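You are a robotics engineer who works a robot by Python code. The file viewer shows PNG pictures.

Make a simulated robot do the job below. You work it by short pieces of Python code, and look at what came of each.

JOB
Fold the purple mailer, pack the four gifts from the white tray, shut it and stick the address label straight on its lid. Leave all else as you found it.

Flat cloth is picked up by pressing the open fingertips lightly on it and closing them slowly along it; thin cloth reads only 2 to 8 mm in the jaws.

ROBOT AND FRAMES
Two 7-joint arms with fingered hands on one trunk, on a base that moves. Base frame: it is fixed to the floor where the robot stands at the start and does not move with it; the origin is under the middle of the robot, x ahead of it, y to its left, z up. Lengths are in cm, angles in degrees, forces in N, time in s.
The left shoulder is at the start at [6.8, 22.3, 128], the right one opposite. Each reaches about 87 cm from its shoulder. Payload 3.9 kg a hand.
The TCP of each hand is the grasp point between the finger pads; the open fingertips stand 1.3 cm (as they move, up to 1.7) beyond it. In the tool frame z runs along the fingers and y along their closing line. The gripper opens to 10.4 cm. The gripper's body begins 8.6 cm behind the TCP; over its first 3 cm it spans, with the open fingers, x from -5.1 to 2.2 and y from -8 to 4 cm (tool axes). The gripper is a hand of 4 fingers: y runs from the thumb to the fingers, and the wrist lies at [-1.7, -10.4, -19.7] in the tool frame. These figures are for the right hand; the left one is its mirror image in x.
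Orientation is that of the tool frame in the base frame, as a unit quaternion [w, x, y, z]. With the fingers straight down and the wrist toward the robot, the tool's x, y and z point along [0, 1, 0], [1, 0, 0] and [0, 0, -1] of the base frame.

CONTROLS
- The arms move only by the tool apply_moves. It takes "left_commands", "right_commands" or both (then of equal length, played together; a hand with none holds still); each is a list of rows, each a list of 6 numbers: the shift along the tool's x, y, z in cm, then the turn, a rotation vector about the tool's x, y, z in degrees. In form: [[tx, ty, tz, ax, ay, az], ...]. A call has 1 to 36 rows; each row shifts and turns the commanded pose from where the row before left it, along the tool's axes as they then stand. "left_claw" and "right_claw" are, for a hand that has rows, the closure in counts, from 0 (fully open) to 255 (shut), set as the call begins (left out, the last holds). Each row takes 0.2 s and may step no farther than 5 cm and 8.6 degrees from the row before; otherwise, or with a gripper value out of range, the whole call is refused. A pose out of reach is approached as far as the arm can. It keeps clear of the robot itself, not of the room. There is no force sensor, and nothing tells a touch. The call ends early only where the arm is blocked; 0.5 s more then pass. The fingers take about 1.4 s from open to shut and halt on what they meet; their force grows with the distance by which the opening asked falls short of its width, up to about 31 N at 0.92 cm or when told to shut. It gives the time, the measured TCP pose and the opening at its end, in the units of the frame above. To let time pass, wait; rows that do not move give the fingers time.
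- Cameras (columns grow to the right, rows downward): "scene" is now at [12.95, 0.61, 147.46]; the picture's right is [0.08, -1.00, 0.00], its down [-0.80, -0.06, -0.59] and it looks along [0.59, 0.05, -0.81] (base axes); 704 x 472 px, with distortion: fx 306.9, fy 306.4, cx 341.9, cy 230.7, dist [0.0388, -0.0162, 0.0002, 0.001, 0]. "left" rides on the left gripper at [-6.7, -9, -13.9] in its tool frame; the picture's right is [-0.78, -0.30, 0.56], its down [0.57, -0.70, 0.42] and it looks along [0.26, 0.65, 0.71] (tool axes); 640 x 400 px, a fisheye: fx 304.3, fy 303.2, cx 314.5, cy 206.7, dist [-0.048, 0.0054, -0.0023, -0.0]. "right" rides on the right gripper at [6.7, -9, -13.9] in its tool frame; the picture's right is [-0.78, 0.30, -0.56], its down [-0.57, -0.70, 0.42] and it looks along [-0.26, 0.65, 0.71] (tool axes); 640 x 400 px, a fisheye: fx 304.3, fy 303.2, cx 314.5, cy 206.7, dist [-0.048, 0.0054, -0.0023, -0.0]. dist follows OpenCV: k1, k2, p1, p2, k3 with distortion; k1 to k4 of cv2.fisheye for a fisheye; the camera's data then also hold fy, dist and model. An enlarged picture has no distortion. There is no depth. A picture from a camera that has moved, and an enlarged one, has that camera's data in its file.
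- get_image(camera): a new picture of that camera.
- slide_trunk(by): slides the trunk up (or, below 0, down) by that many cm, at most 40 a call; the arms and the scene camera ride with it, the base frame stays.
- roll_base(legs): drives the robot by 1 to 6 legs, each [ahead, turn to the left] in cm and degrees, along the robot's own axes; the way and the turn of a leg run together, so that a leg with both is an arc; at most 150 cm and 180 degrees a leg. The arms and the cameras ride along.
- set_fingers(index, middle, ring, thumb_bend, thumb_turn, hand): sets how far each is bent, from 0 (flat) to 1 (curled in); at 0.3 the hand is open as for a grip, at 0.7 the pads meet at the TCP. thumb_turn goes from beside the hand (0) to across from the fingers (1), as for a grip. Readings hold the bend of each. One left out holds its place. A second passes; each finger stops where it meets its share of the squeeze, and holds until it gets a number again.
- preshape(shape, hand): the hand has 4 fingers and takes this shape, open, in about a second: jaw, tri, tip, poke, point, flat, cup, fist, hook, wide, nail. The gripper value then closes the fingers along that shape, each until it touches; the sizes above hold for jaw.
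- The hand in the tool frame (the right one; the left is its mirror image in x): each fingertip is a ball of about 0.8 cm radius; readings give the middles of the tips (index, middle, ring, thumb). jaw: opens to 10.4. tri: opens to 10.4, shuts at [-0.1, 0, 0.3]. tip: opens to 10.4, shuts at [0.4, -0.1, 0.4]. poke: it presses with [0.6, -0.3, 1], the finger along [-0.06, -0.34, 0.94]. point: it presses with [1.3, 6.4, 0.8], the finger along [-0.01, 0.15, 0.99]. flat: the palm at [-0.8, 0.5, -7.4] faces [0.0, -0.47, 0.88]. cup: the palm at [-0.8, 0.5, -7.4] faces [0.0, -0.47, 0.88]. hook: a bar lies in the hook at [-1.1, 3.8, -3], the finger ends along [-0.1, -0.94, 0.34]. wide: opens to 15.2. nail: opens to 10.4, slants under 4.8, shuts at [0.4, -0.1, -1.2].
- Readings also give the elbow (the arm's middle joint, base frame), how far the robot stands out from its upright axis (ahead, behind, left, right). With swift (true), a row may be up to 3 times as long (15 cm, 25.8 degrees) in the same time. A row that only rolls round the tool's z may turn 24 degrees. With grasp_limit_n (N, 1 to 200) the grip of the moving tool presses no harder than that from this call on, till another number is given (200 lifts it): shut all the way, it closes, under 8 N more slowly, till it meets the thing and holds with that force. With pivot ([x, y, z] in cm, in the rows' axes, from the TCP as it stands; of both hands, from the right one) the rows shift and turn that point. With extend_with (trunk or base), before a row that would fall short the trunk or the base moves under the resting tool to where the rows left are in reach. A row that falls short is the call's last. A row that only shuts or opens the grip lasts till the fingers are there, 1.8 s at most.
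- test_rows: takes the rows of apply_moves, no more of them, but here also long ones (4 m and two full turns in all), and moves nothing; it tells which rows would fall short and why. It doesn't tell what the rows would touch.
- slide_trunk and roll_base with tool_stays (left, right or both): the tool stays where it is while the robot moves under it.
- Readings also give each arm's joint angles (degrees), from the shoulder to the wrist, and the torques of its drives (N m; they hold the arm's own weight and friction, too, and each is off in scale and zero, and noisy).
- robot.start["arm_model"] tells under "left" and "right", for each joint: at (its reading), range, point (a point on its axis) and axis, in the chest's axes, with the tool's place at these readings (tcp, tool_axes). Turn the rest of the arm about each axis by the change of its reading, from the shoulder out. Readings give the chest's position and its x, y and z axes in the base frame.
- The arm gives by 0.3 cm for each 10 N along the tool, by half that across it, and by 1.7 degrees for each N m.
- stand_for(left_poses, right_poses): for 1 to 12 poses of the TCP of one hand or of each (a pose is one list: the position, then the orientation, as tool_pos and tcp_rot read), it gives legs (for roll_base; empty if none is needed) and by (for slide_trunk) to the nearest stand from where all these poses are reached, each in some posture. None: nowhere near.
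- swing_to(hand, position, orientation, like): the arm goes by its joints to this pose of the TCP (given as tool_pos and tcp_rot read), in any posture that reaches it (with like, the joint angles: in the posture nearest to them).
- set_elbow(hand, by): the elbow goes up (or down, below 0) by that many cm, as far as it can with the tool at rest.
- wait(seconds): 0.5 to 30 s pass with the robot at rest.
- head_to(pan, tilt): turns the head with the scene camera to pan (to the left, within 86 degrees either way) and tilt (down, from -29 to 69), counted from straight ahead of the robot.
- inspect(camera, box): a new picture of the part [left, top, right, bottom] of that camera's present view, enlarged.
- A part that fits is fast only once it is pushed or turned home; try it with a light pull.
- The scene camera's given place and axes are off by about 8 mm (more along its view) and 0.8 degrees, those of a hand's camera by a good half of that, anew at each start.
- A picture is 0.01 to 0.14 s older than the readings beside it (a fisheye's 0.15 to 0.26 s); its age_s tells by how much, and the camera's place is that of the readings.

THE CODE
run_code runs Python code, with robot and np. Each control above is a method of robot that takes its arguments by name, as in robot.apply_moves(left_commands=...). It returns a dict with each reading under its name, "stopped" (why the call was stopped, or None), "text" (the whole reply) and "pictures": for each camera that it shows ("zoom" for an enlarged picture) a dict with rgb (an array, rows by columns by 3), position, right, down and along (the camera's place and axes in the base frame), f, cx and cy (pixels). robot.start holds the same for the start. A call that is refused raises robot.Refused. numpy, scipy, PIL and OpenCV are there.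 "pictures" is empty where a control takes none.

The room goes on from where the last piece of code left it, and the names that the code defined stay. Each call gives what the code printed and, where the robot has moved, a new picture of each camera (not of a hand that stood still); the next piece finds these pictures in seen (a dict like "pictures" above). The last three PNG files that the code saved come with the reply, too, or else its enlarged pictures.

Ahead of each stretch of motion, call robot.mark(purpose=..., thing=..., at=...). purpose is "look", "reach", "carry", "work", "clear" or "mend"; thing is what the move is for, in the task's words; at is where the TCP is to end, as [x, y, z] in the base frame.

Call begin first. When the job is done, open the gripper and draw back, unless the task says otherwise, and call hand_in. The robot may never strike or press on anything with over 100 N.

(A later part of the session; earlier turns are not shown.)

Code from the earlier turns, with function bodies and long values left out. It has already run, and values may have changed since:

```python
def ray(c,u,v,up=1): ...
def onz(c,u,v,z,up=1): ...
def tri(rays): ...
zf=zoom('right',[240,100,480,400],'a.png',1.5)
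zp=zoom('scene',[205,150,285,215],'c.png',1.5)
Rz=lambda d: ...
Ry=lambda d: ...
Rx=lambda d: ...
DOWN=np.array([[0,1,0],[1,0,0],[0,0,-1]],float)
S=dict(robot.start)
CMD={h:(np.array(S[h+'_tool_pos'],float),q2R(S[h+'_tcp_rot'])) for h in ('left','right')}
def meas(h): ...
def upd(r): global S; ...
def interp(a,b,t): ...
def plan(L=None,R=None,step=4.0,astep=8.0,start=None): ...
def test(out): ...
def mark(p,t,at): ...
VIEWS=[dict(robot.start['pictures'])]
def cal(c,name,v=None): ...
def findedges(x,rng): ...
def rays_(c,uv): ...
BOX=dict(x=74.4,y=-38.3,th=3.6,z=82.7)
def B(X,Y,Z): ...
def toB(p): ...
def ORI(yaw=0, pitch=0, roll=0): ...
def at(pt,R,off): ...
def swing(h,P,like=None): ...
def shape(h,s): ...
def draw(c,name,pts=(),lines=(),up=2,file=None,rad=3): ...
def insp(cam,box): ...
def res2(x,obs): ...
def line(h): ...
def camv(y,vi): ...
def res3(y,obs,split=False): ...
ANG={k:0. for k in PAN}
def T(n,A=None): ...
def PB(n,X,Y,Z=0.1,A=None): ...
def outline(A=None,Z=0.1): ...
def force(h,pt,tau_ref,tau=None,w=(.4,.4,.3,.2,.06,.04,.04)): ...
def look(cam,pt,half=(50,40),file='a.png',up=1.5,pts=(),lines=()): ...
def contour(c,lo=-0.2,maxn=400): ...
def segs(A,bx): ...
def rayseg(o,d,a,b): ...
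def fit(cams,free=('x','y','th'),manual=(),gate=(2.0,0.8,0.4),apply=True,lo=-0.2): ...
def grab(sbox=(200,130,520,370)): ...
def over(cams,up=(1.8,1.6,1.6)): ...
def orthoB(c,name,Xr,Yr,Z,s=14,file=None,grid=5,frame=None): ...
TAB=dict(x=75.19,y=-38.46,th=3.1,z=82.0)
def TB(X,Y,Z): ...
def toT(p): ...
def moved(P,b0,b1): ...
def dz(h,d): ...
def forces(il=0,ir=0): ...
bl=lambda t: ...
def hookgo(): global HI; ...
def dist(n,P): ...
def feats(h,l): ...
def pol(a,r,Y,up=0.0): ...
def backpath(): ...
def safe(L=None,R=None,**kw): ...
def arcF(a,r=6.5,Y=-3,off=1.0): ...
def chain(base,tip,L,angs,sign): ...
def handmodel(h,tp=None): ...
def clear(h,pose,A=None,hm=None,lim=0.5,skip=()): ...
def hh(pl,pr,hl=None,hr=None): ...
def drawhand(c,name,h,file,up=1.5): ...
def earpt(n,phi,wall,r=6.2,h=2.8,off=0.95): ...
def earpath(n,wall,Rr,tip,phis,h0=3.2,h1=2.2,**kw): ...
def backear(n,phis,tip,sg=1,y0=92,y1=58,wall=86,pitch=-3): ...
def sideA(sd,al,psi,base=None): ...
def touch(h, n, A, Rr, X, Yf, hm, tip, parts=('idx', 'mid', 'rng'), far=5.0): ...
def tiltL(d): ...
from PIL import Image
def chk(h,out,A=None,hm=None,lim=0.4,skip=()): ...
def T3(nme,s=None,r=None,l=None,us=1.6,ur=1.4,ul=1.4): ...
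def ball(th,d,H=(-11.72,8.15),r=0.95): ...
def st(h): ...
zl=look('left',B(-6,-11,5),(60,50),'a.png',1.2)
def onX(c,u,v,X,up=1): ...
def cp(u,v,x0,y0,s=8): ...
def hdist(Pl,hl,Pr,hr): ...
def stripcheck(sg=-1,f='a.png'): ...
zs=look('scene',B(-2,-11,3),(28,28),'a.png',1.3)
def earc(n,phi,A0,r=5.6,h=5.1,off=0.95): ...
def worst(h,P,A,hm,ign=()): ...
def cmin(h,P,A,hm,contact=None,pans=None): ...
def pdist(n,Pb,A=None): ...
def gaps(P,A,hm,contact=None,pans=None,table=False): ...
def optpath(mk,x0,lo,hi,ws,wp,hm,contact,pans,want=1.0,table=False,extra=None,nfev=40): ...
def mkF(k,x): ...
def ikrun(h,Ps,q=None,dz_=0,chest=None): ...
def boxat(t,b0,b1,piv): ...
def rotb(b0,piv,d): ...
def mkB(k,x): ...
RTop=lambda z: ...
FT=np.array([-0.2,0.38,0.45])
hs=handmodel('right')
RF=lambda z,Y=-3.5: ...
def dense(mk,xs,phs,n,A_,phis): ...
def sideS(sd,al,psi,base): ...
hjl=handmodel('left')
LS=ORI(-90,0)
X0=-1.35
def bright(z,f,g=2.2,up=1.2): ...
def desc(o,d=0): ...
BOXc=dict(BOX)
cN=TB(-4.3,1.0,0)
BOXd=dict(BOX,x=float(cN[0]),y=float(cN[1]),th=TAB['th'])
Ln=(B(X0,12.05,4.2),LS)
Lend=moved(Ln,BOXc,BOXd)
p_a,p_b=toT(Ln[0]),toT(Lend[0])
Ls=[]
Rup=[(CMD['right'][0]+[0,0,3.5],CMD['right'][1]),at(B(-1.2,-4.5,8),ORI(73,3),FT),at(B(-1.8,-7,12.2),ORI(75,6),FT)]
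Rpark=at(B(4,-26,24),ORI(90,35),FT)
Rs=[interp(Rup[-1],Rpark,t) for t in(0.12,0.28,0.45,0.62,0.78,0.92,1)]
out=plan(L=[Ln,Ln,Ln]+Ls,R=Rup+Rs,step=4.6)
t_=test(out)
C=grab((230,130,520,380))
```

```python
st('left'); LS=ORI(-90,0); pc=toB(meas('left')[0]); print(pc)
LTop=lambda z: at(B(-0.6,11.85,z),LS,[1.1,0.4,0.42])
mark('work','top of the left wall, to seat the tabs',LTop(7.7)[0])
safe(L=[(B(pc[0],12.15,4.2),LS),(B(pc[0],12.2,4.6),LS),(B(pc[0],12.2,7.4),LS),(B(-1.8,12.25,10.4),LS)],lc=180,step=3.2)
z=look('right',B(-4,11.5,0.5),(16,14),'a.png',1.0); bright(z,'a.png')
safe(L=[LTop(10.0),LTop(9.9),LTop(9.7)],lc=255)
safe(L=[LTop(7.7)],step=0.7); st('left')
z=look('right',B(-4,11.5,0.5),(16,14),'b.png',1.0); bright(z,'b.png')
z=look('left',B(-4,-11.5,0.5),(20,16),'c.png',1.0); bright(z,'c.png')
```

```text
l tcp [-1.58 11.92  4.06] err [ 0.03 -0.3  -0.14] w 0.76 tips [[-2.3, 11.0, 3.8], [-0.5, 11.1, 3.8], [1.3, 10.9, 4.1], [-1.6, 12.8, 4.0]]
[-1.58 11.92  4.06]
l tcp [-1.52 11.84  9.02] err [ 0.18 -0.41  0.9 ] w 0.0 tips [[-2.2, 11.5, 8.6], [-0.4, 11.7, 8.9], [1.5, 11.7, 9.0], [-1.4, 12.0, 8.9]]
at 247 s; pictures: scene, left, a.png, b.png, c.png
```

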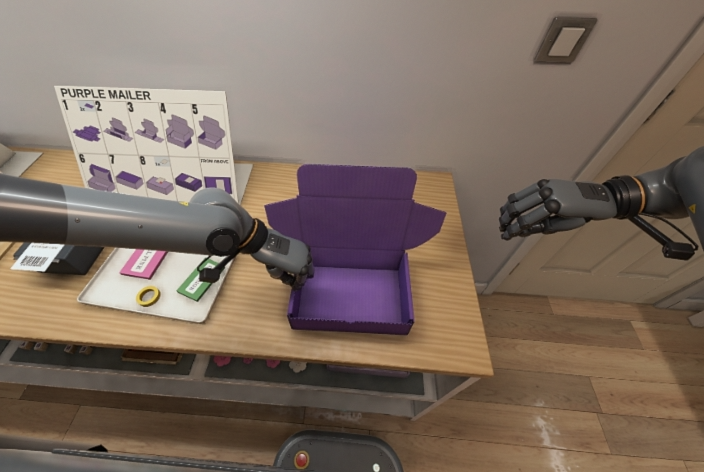

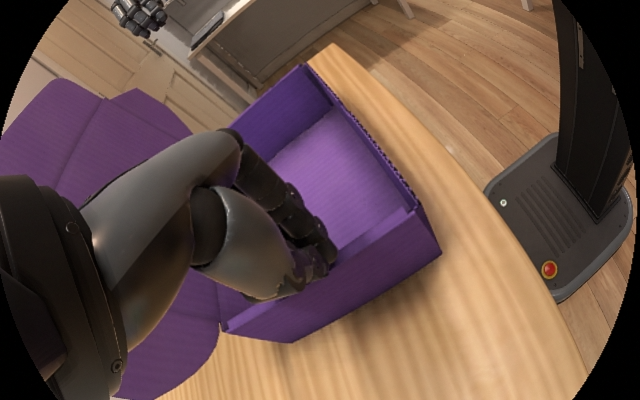

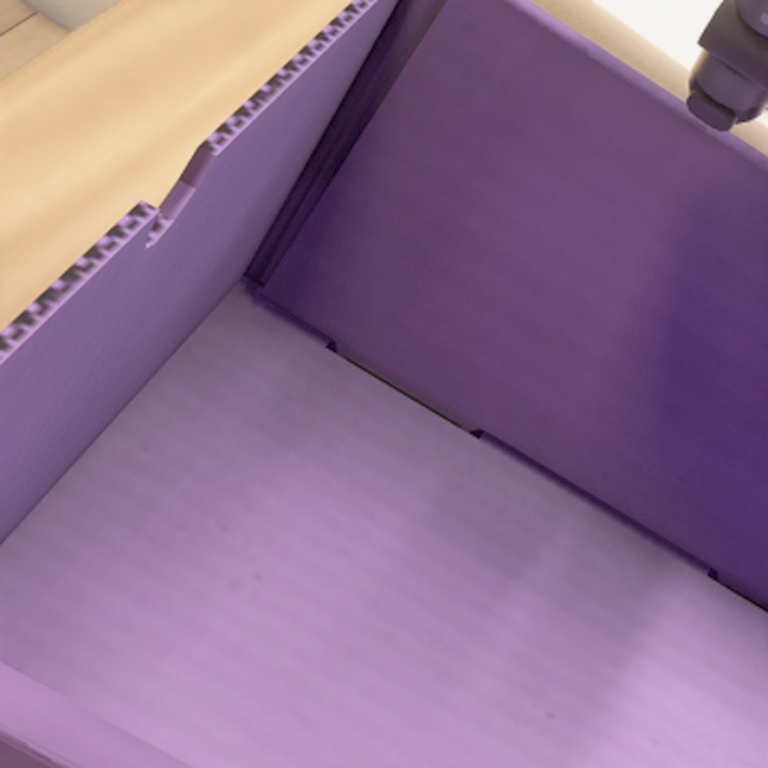

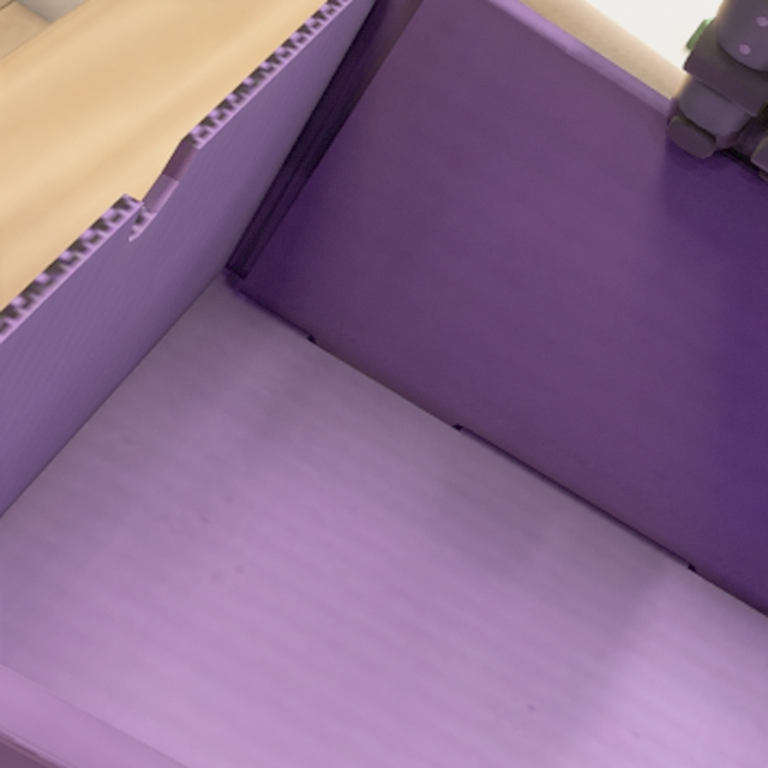

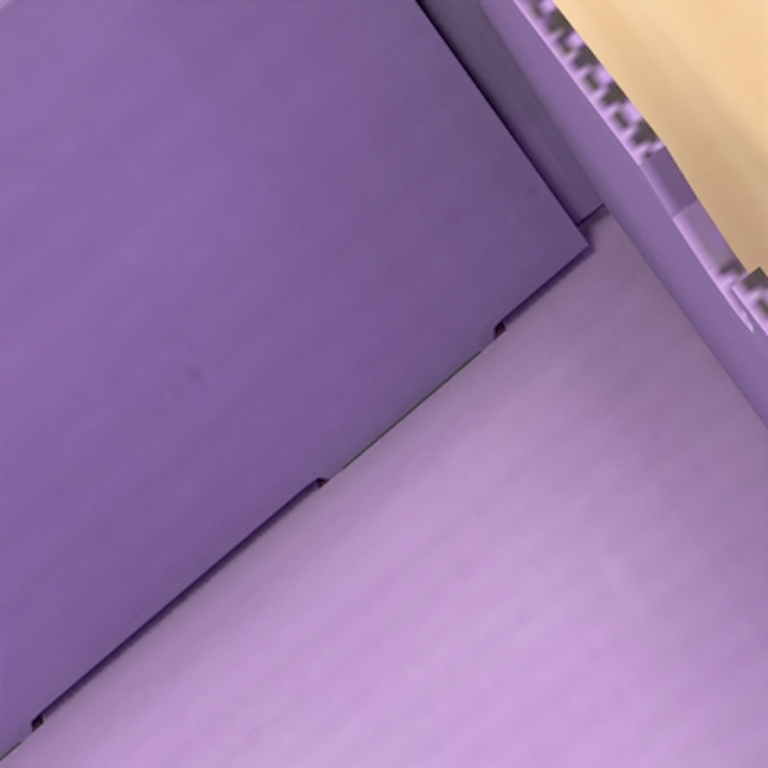

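```python
Image.fromarray(zp['rgb']).resize((1056,711),Image.LANCZOS).save('a.png')
Image.fromarray(VIEWS[1]['left']['rgb']).resize((1280,800),Image.LANCZOS).save('b.png')
Image.fromarray(VIEWS[2]['left']['rgb']).resize((1280,800),Image.LANCZOS).save('c.png')
```

```text
at 247 s; pictures: a.png, b.png, c.png
```

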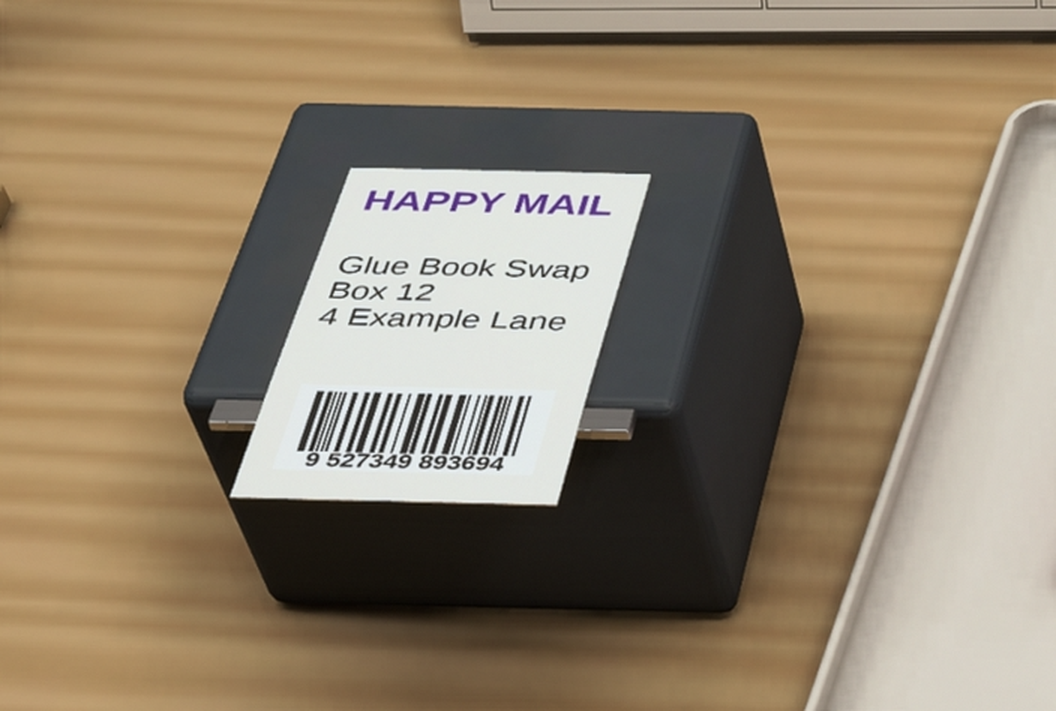

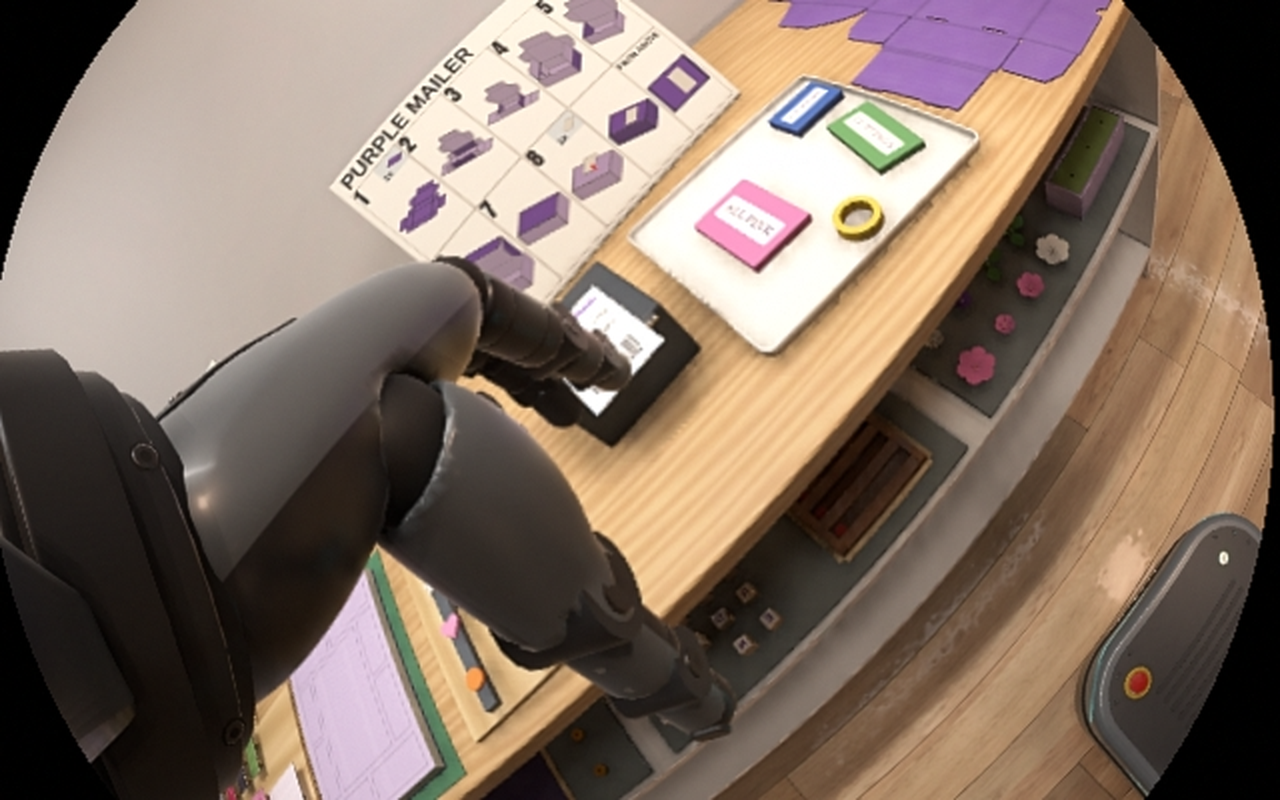

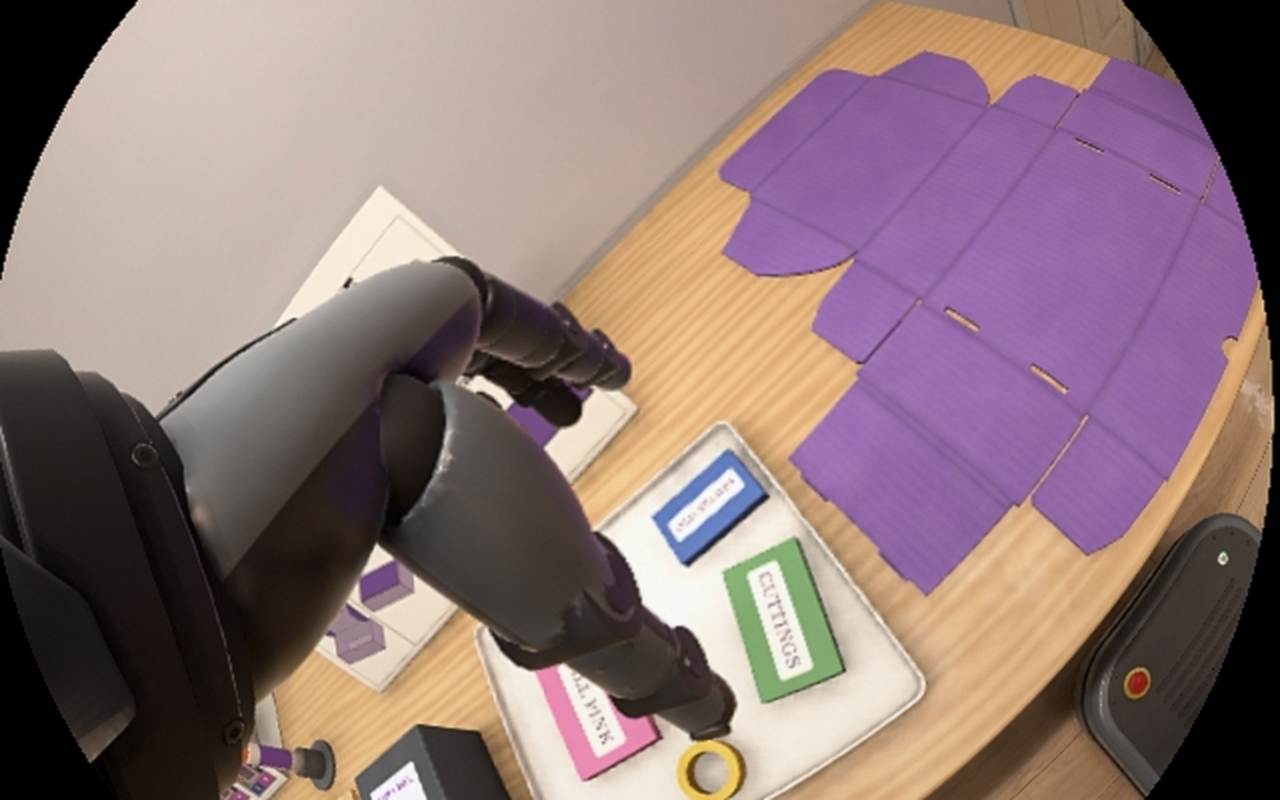

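```python
czp=cal(zp,'scene'); cl1=cal(VIEWS[1]['left'],'left'); cl2=cal(VIEWS[2]['left'],'left')
def TT(nme,*rs):
    p,e=tri([ray(c,u,v,up) for c,u,v,up in rs]); print(nme,np.round(toT(p),2),e); return p
lBR=TT('lab BR',(czp,650,174,1.5),(cl1,597,286,2),(cl2,414,764,2))
lFR=TT('lab FR',(czp,557,505,1.5),(cl1,664,340,2))
lFL=TT('lab FL',(czp,230,497,1.5),(cl1,598,416,2))
for nme,u,v in[('BL',351,168),('BR',650,174),('FR',557,505),('FL',230,497),('bar R front',632,430),('printer FR',681,412),('printer BR',755,118)]:
    print(nme,np.round(toT(onz(czp,u,v,lBR[2],1.5)),2))
TT('green a',(cl1,867,101,2),(cl2,797,537,2)); TT('green b',(cl1,924,141,2),(cl2,845,671,2)); TT('green c',(cl1,885,168,2),(cl2,764,701,2)); TT('green d',(cl1,828,127,2),(cl2,723,570,2))
TT('blue a',(cl1,810,81,2),(cl2,731,449,2)); TT('blue c',(cl1,791,130,2),(cl2,683,559,2)); TT('blue d',(cl1,768,120,2),(cl2,653,515,2))
TT('pink c',(cl1,757,266,2),(cl2,584,777,2)); TT('pink b',(cl1,811,217,2),(cl2,661,735,2)); TT('ring',(cl1,858,215,2),(cl2,711,771,2))
```

```text
lab BR [ 5.25 66.27  7.42] [0.17, 0.12, 0.05]
lab FR [-5.74 66.44  7.14] [0.0, 0.0]
lab FL [-5.81 74.07  7.15] [0.05, 0.05]
BL [ 5.45 73.96  7.42]
BR [ 5.49 66.38  7.42]
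FR [-6.   66.32  7.42]
FL [-6.   73.94  7.42]
bar R front [-3.52 65.06  7.42]
printer FR [-2.89 64.02  7.42]
printer BR [ 7.72 64.1   7.42]
green a [ 2.   31.88  1.11] [0.12, 0.12]
green b [-7.37 35.3   1.08] [0.05, 0.05]
green c [-5.58 40.37  1.16] [0.26, 0.26]
green d [ 4.04 37.16  0.98] [0.09, 0.09]
blue a [10.91 30.96  1.48] [0.19, 0.19]
blue c [ 7.29 39.15  1.18] [0.31, 0.31]
blue d [11.61 38.71  1.39] [0.03, 0.03]
pink c [-1.75 55.47  1.06] [0.12, 0.12]
pink b [-2.39 48.3   0.57] [0.0, 0.0]
ring [-6.98 46.43  1.09] [0.01, 0.01]
at 247 s; pictures: none, as the robot has not moved
```

```python
def ORT(yaw=0,pitch=0,roll=0): return Rz(TAB['th']+yaw)@Ry(-pitch)@Rx(roll)@DOWN
for ro in(-5,5):
    R_=ORT(-94.4,0,ro); print(ro,toT(TB(3.1,51.8,1.6)+R_@np.array([1.7,-10.4,-19.7])))
GO=np.array([0.2,0,0])
Rg=ORT(-94.4,0,5)
Gp=at(TB(3.1,51.8,1.6),Rg,GO)
up1=(CMD['left'][0]+[0,0,3.5],CMD['left'][1]); W=[up1,(TB(-4.5,19,14),ORT(-89,0,1)),(TB(-1,35,17.5),ORT(-91,0,3)),(Gp[0]+[0,0,16.5],Rg)]
for r_ in ikrun('left',W): print(r_)
print(ikrun('left',[Gp],ikrun('left',W)[-1][0],dz_=-10))
out=plan(L=W,step=5); print(test(out)[:300],len(out['left'])); chk('left',out,None,handmodel('left',[[-1.2,5.9,0.3],[1.1,6,0.4],[3.5,6,0],[0,-6,0.1]]),0.8)
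```

```text
-5 [ 7.3  61.91 21.08]
5 [ 3.87 62.17 21.37]
([69, 76, -95, 126, 99, -30, -38], 0.0, 18, 39)
([70, 85, -92, 125, 115, -36, -56], 0.0, 19, 40)
([66, 95, -84, 105, 137, -56, -89], 0.0, 27, 47)
([58, 83, -73, 62, 140, -82, -113], 0.0, 24, 59)
[([53, 76, -73, 54, 139, -80, -119], 0.0, 25, 61)]
every row is in reach
left fingertips at the last pose, as now bent (base frame): [[74.7, 13.0, 99.4], [76.4, 13.1, 99.8], [78.3, 12.9, 100.2], [75.5, 13.5, 99.8]] 11
at 249 s; pictures: scene
```

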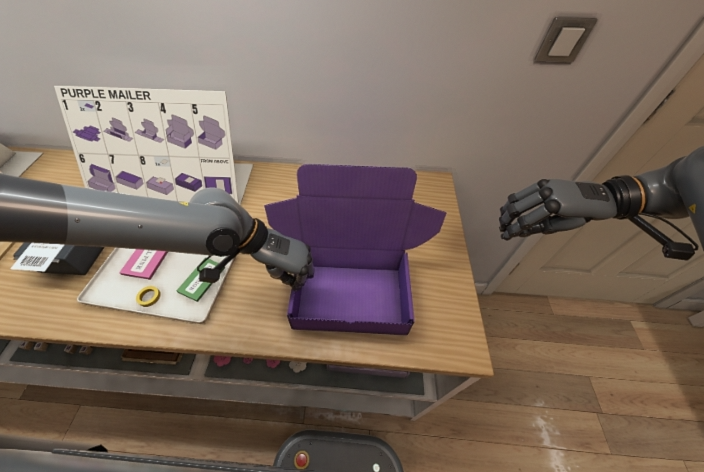

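```python
Rg=ORT(-94.4,0,4); Gp=at(TB(3.1,51.8,1.6),Rg,GO)
W=[up1,(TB(-4.5,19,14),ORT(-89,0,1)),(TB(-1,35,17.5),ORT(-91,0,3)),(Gp[0]+[0,0,16.0],Rg)]
mark('reach','pink gift',Gp[0])
safe(L=W[:1],step=3.5)
z=look('right',B(-4,11.5,0.5),(16,14),'c.png',1.0); bright(z,'c.png')
safe(L=W[1:],step=5,lc=8)
upd(robot.slide_trunk(by=-10))
for h in('left','right'): CMD[h]=(CMD[h][0]-[0,0,10],CMD[h][1])
for h in('left','right'): print(h,np.round(meas(h)[0]-CMD[h][0],2),S[h+'_joint angles'])
print(S['chest position'],S['left_fingertips'])
cL=robot.get_image(camera='left')['pictures']['left']
zL=look('left',TB(3,50,1),(130,110),'a.png',1.5); zS=look('scene',TB(1,45,1),(85,65),'b.png',1.5)
```

```text
left [ 0.01 -0.04 -0.23] [61.8, 82.6, -80.4, 61.7, 142.6, -81.7, -114.5]
right [0.05 0.11 0.05] [9.7, 50.5, 6.6, 96.9, 123.0, -92.3, -70.8]
[27.34, -39.83, 119.98] [[-1.21, 5.79, 0.27], [1.07, 5.76, 0.43], [3.52, 5.82, 0.04], [-0.03, -5.92, 0.24]]
at 257 s; pictures: scene, right, left, c.png, a.png, b.png
```

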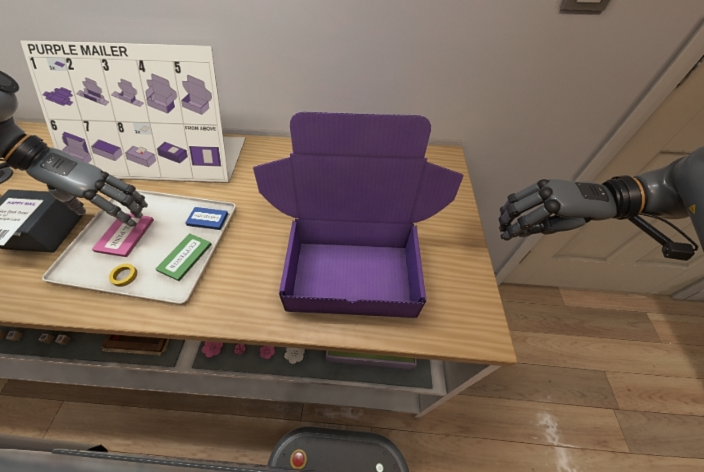

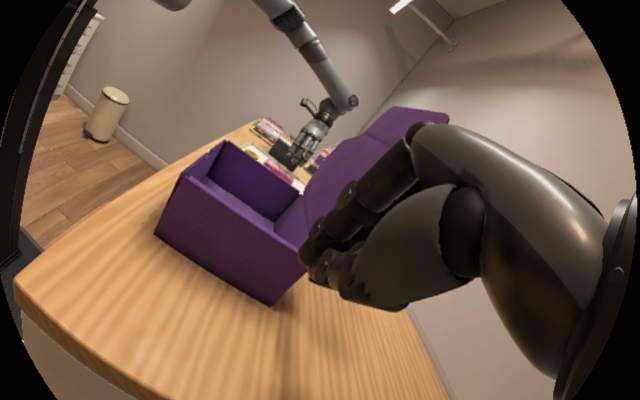

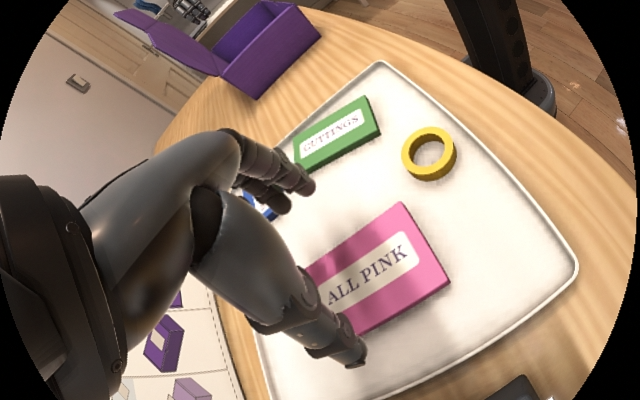

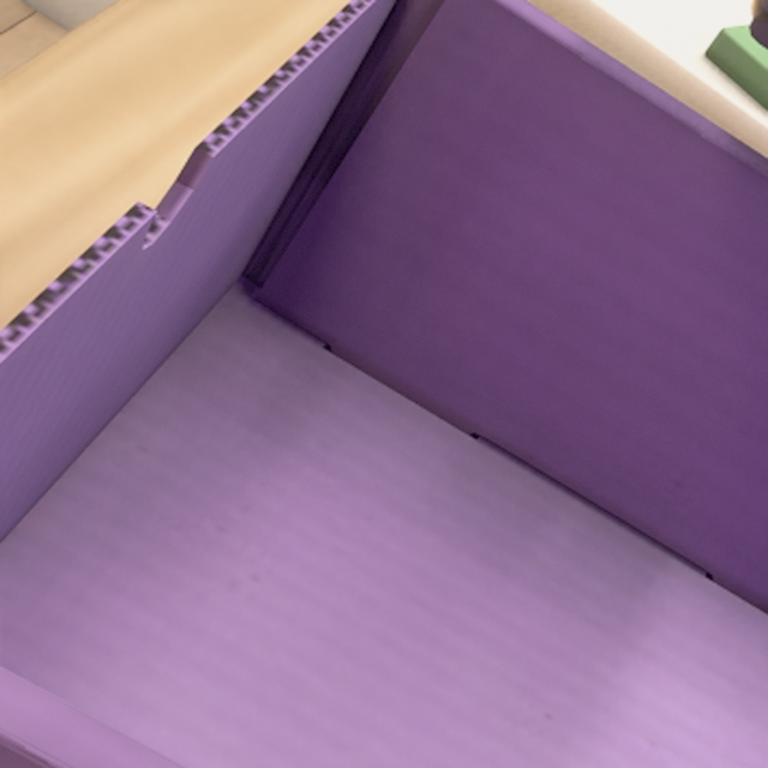

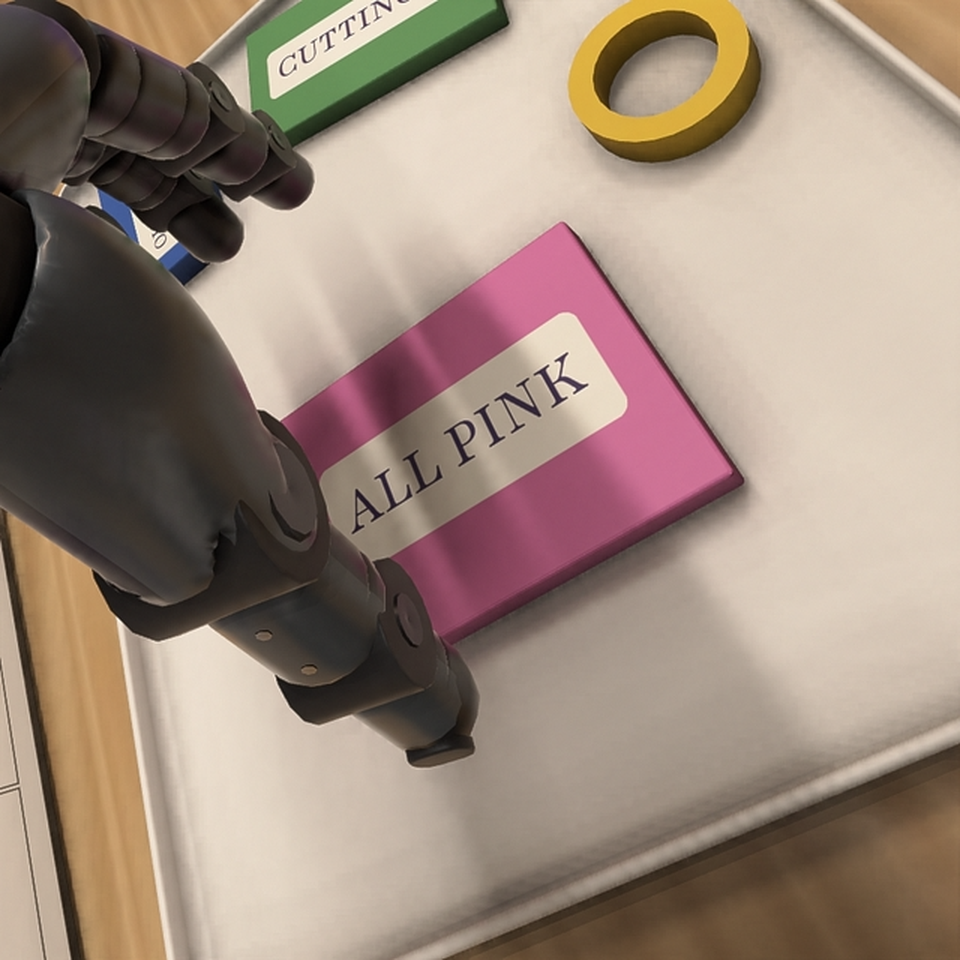

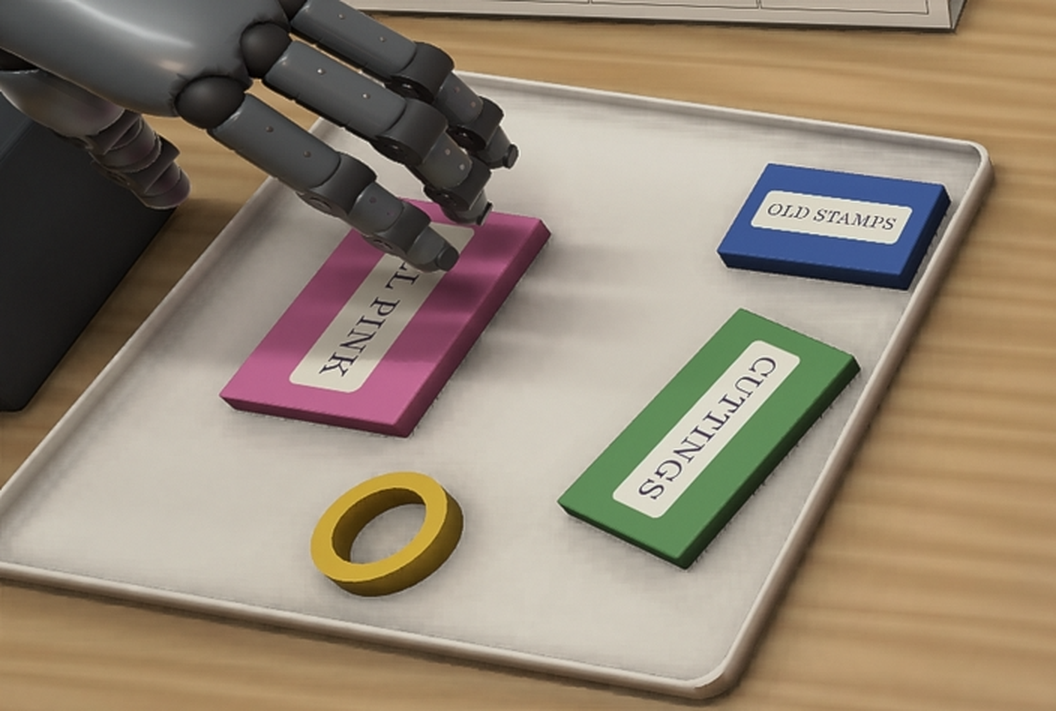

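```python
czL=cal(zL,'left'); czS=cal(zS,'scene')
zL2=look('left',TB(-3,40,1),(110,75),'a.png',1.5); czL2=cal(zL2,'left')
TT('pink FR top',(czL,562,222,1.5),(czS,398,424,1.5)); TT('pink FL top',(czL,733,477,1.5),(czS,220,394,1.5)); TT('pink FL bot',(czL,744,482,1.5),(czS,232,408,1.5))
TT('ring top c',(czL,659,66,1.5),(czS,379,527,1.5))
for nme,pts,Z in[('pink',[(220,394),(398,424),(542,219)],1.05),('green',[(558,501),(677,559),(852,356),(741,309)],1.05),('blue',[(717,252),(899,274),(943,184),(769,163)],1.45),('ring',[(379,527),(311,545),(447,510)],1.2),('rim',[(985,148),(725,675),(460,72)],1.3)]:
    print(nme,[list(np.round(toT(onz(czS,u,v,82+Z,1.5)),2)) for u,v in pts])
```

```text
pink FR top [-2.71 48.39  1.3 ] [0.1, 0.1]
pink FL top [-1.98 55.82  1.43] [0.07, 0.07]
pink FL bot [-2.06 55.8   0.61] [0.04, 0.04]
ring top c [-7.14 46.75  1.44] [0.08, 0.08]
pink [[-1.69, 56.18, 1.05], [-2.46, 48.59, 1.05], [7.97, 47.64, 1.05]]
green [[-5.26, 40.96, 1.05], [-7.27, 35.56, 1.05], [2.13, 32.22, 1.05], [4.04, 37.49, 1.05]]
blue [[6.55, 39.32, 1.45], [6.05, 31.45, 1.45], [10.99, 31.13, 1.45], [11.53, 38.97, 1.45]]
ring [[-6.95, 46.93, 1.2], [-7.88, 49.02, 1.2], [-6.05, 44.78, 1.2]]
rim [[13.31, 30.01, 1.3], [-11.67, 31.95, 1.3], [15.83, 54.94, 1.3]]
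at 259 s; pictures: a.png
```

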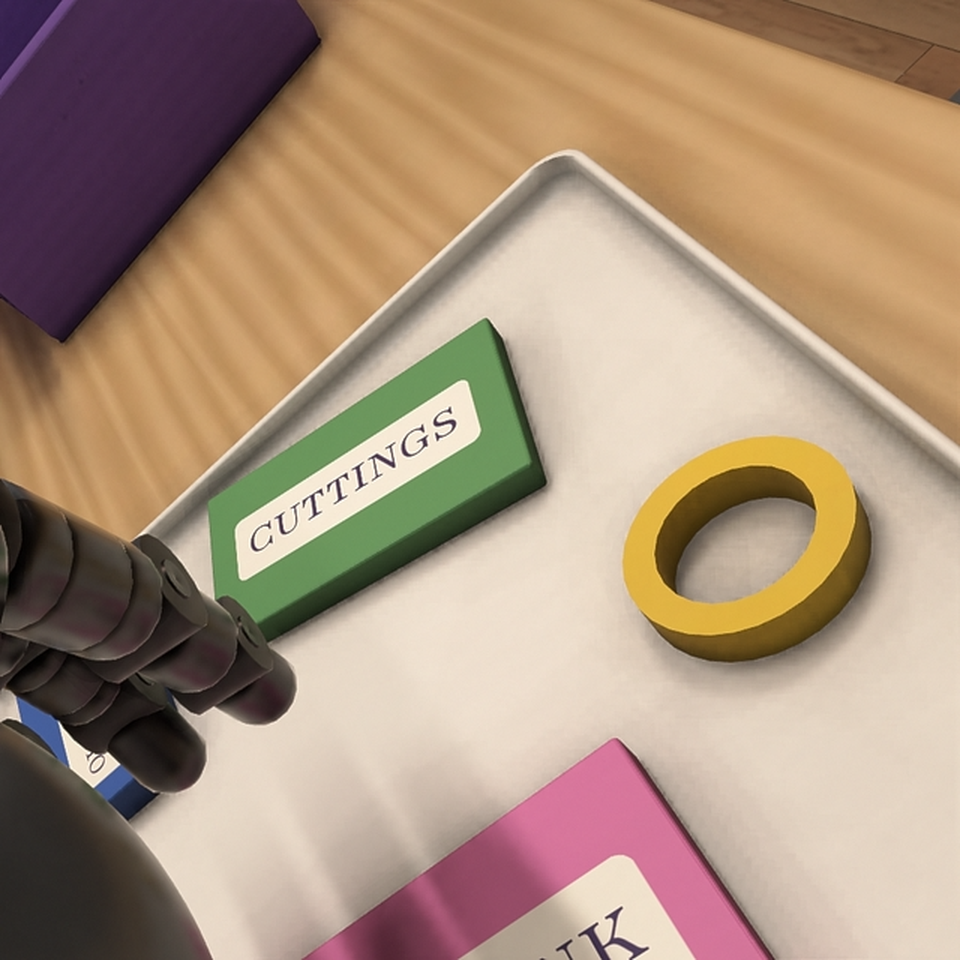

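```python
def stT(h):
    p,R=meas(h); print(h[0],'tcpT',np.round(toT(p),2),'err',np.round((p-CMD[h][0])@Rz(TAB['th']),2),'w',S[h+'_gripper_width'],'tips',[list(np.round(toT(p+R@np.array(t)),1)) for t in S[h+'_fingertips']],'t',S['clock'])
Rg=ORT(-94.8,0,4); Gp=at(TB(2.9,51.75,1.7),Rg,GO)
safe(L=[(Gp[0]+[0,0,2.5],Rg),(Gp[0]+[0,0,0.7],Rg),Gp],step=3.5); stT('left')
z=look('left',TB(3,52,1),(130,110),'a.png',1.3)
```

```text
l tcpT [ 2.71 51.63  1.67] err [ 0.   -0.14 -0.02] w 9.97 tips [[1.1, 46.0, 1.3], [3.4, 45.6, 1.3], [5.7, 45.5, 1.9], [3.2, 57.5, 1.4]] t 261.9
at 262 s; pictures: scene, left, a.png
```

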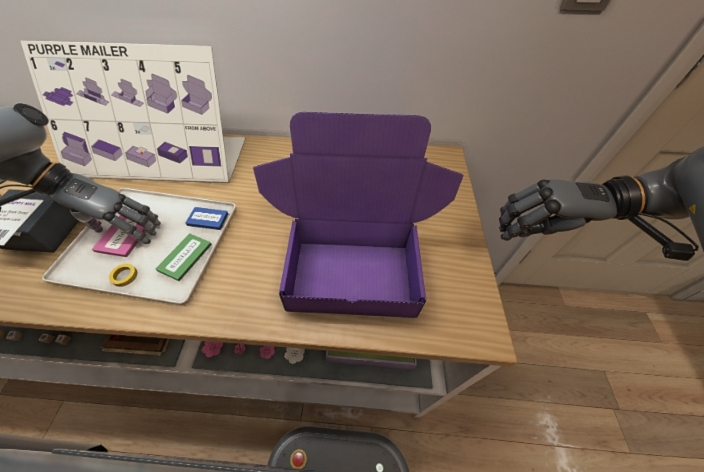

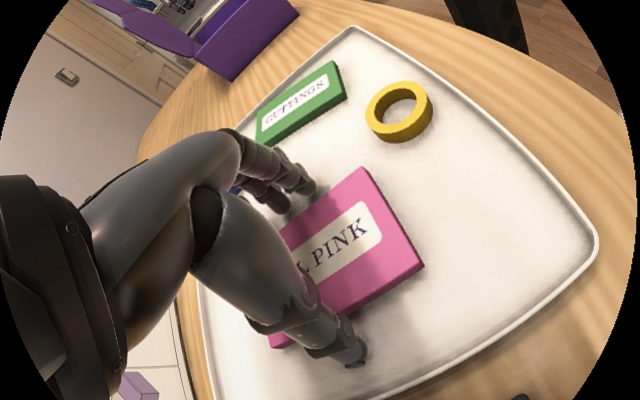

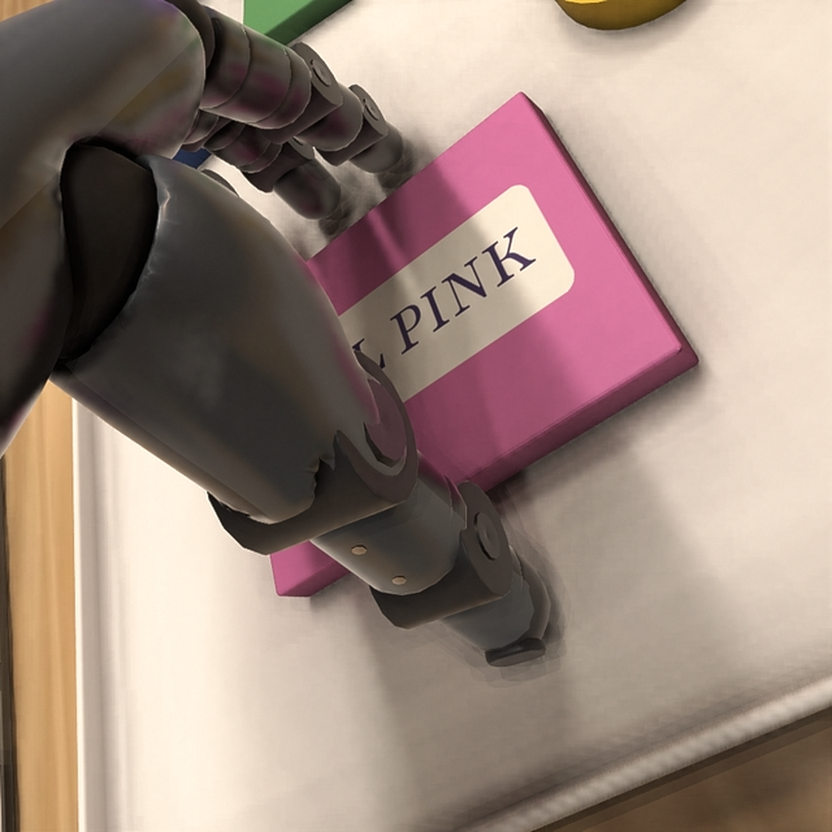

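```python
P1=(Gp[0]+[0,0,-0.15],Rg)
safe(L=[P1]*4,lc=255,grasp_limit_n=10); stT('left'); print(S['left_bend'])
mark('carry','pink gift',B(0.7,-4.2,1.5))
safe(L=[(P1[0]+[0,0,0.8],Rg),(P1[0]+[0,0,2.6],Rg)]); stT('left')
z=look('left',meas('left')[0],(130,110),'a.png',1.3); zS=look('scene',meas('left')[0],(45,35),'b.png',1.2)
```

```text
l tcpT [ 2.72 51.28  1.65] err [ 0.02 -0.49  0.11] w 7.06 tips [[1.2, 47.1, 1.2], [3.4, 46.9, 1.4], [5.5, 47.0, 1.9], [3.2, 55.9, 1.3]] t 265.5
[0.43, 0.43, 0.45, 0.42, 0.99]
l tcpT [ 2.67 51.66  4.03] err [-0.03 -0.11 -0.11] w 7.0 tips [[1.2, 47.5, 3.5], [3.4, 47.4, 3.7], [5.6, 47.4, 4.3], [3.1, 56.2, 3.7]] t 266.5
at 267 s; pictures: scene, left, a.png, b.png
```

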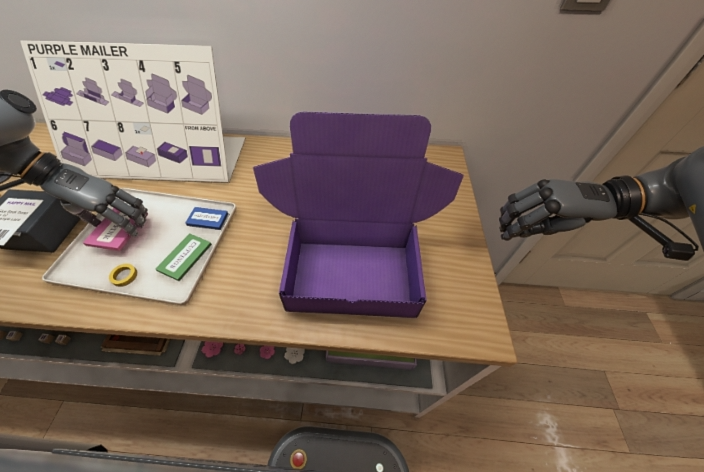

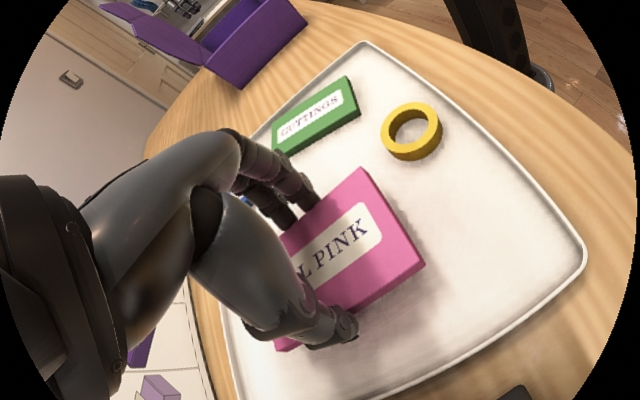

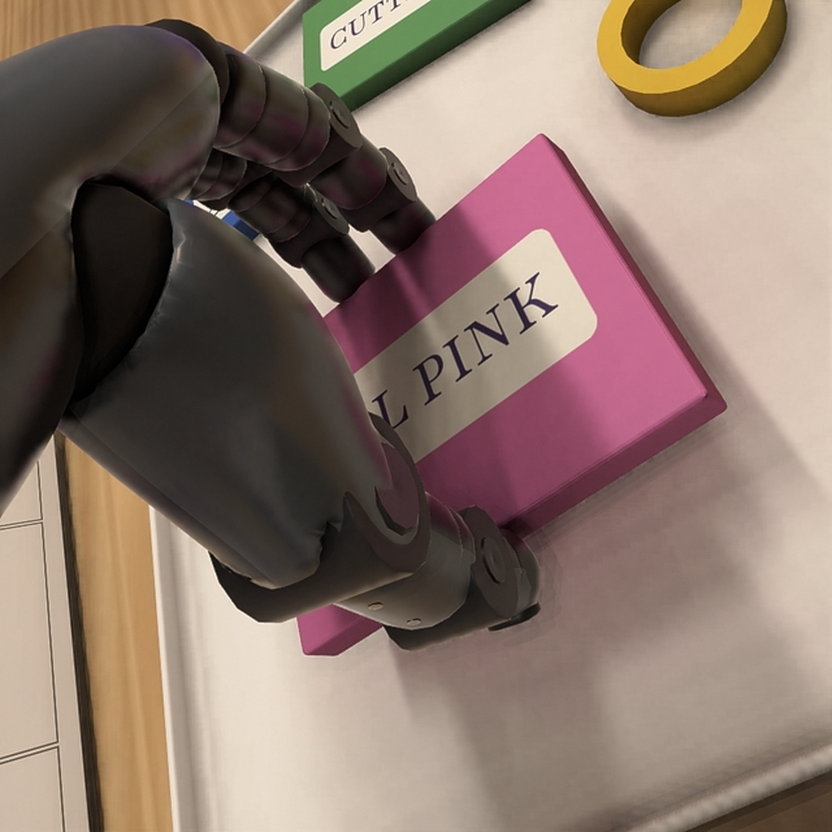

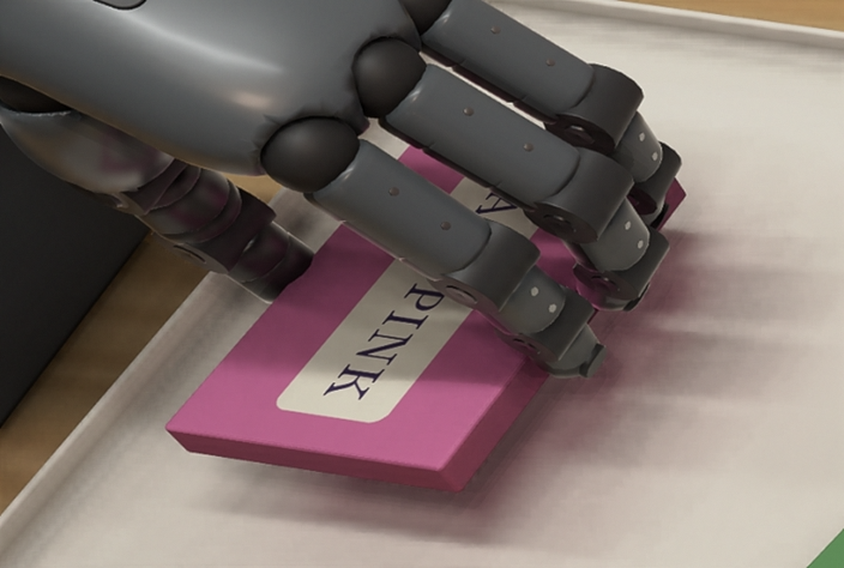

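```python
SB3=(235,95,485,335)
C=grab(SB3); fit(C,free=('x','y','th','F','B','lid'),lo=-0.04,gate=(1.5,0.6,0.4))
hm=handmodel('left')
Rp=ORI(-90,0,4); Pp=at(B(0.7,-4.1,1.5),Rp,GO)
W=[(TB(1.2,48,8),Rg),(TB(-1.5,36,11),Rg),(TB(-3,22,12),Rp),(Pp[0]+Rz(BOX['th'])@np.array([0,6,10.8]),Rp),(Pp[0]+Rz(BOX['th'])@np.array([0,1.2,8.5]),Rp),(Pp[0]+[0,0,4.0],Rp),(Pp[0]+[0,0,1.0],Rp)]
out=plan(L=W,step=5); chk('left',out,None,hm,0.9,skip=('floor',)); print(clear('left',Pp,None,hjl,1.5,skip=('floor',)))
print(ikrun('left',W)[-2:]); print(test(out)[:80],len(out['left']))
```

```text
fit {'x': 71.53, 'y': -37.64, 'th': 4.41, 'F': 86.28, 'B': 84.47, 'lid': 1.27} n [(221, 400), (355, 400), (287, 400)] rms 0.15 
{'FeR:idx2': 1.2, 'FeR:idx3': 1.2, 'BeR:mid1': 1.3, 'BeR:mid2': 0.9, 'BeR:mid3': 0.9, 'BeR:rng3': 1.1, 'OR:idx2': 1.4, 'OR:idx3': 1.4, 'OR:mid2': 1.1, 'OR:mid3': 1.2, 'OR:rng3': 1.3, 'IR:idx1': 1.2, 'IR:idx2': 0.7, 'IR:idx3': 0.7, 'IR:mid1': 0.9, 'IR:mid2': 0.4, 'IR:mid3': 0.5, 'IR:rng2': 1.2, 'IR:rng3': 0.6, 'table:idx3': 0.2, 'table:mid3': 0.3, 'table:rng3': 0.8, 'table:th2': 0.3}
[([69, 52, -86, 121, 71, -38, -5], 0.0, 23, 42), ([66, 50, -87, 118, 68, -36, -5], 0.0, 26, 43)]
every row is in reach
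left fingertips at the last pose, as now bent (base frame) 16
at 272 s; pictures: scene, 678_zoom.png
```

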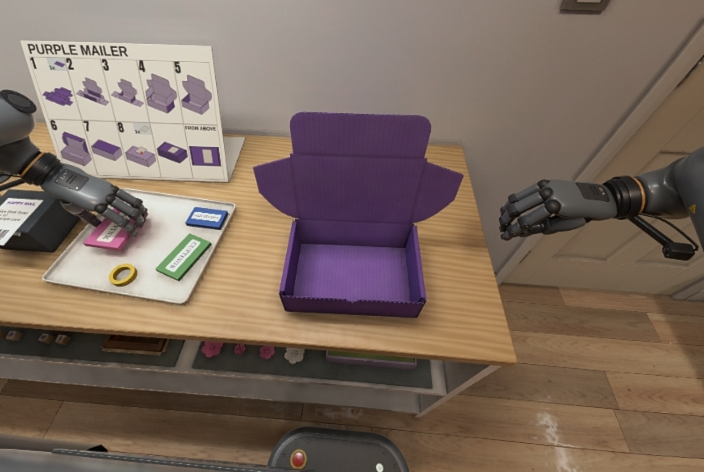

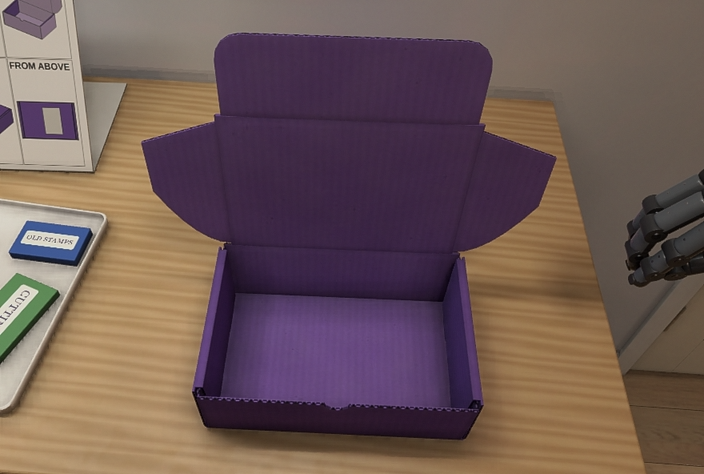

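```python
Pp=at(B(0.7,-4.3,1.5),Rp,GO)
W=[(TB(1.2,48,8),Rg),(TB(-1.5,36,11),Rg),(TB(-3,22,12),Rp),(Pp[0]+Rz(BOX['th'])@np.array([0,6,10.8]),Rp),(Pp[0]+Rz(BOX['th'])@np.array([0,1.2,8.5]),Rp),(Pp[0]+[0,0,4.0],Rp),(Pp[0]+[0,0,1.0],Rp),Pp]
mark('carry','pink gift',Pp[0])
safe(L=W,step=4.9); st('left')
z=look('left',meas('left')[0],(130,110),'a.png',1.3); zS=look('scene',B(0,0,2),(75,55),'b.png',1.2)
z=look('left',B(-4,-11.5,0.5),(26,22),'c.png',1.0); bright(z,'c.png')
```

```text
l tcp [ 0.42 -4.46  1.63] err [-0.08 -0.16  0.14] w 7.03 tips [[-0.7, -8.8, 1.1], [1.5, -8.6, 1.4], [3.7, -8.2, 1.9], [0.5, 0.1, 1.3]]
at 277 s; pictures: scene, left, a.png, b.png, c.png
```

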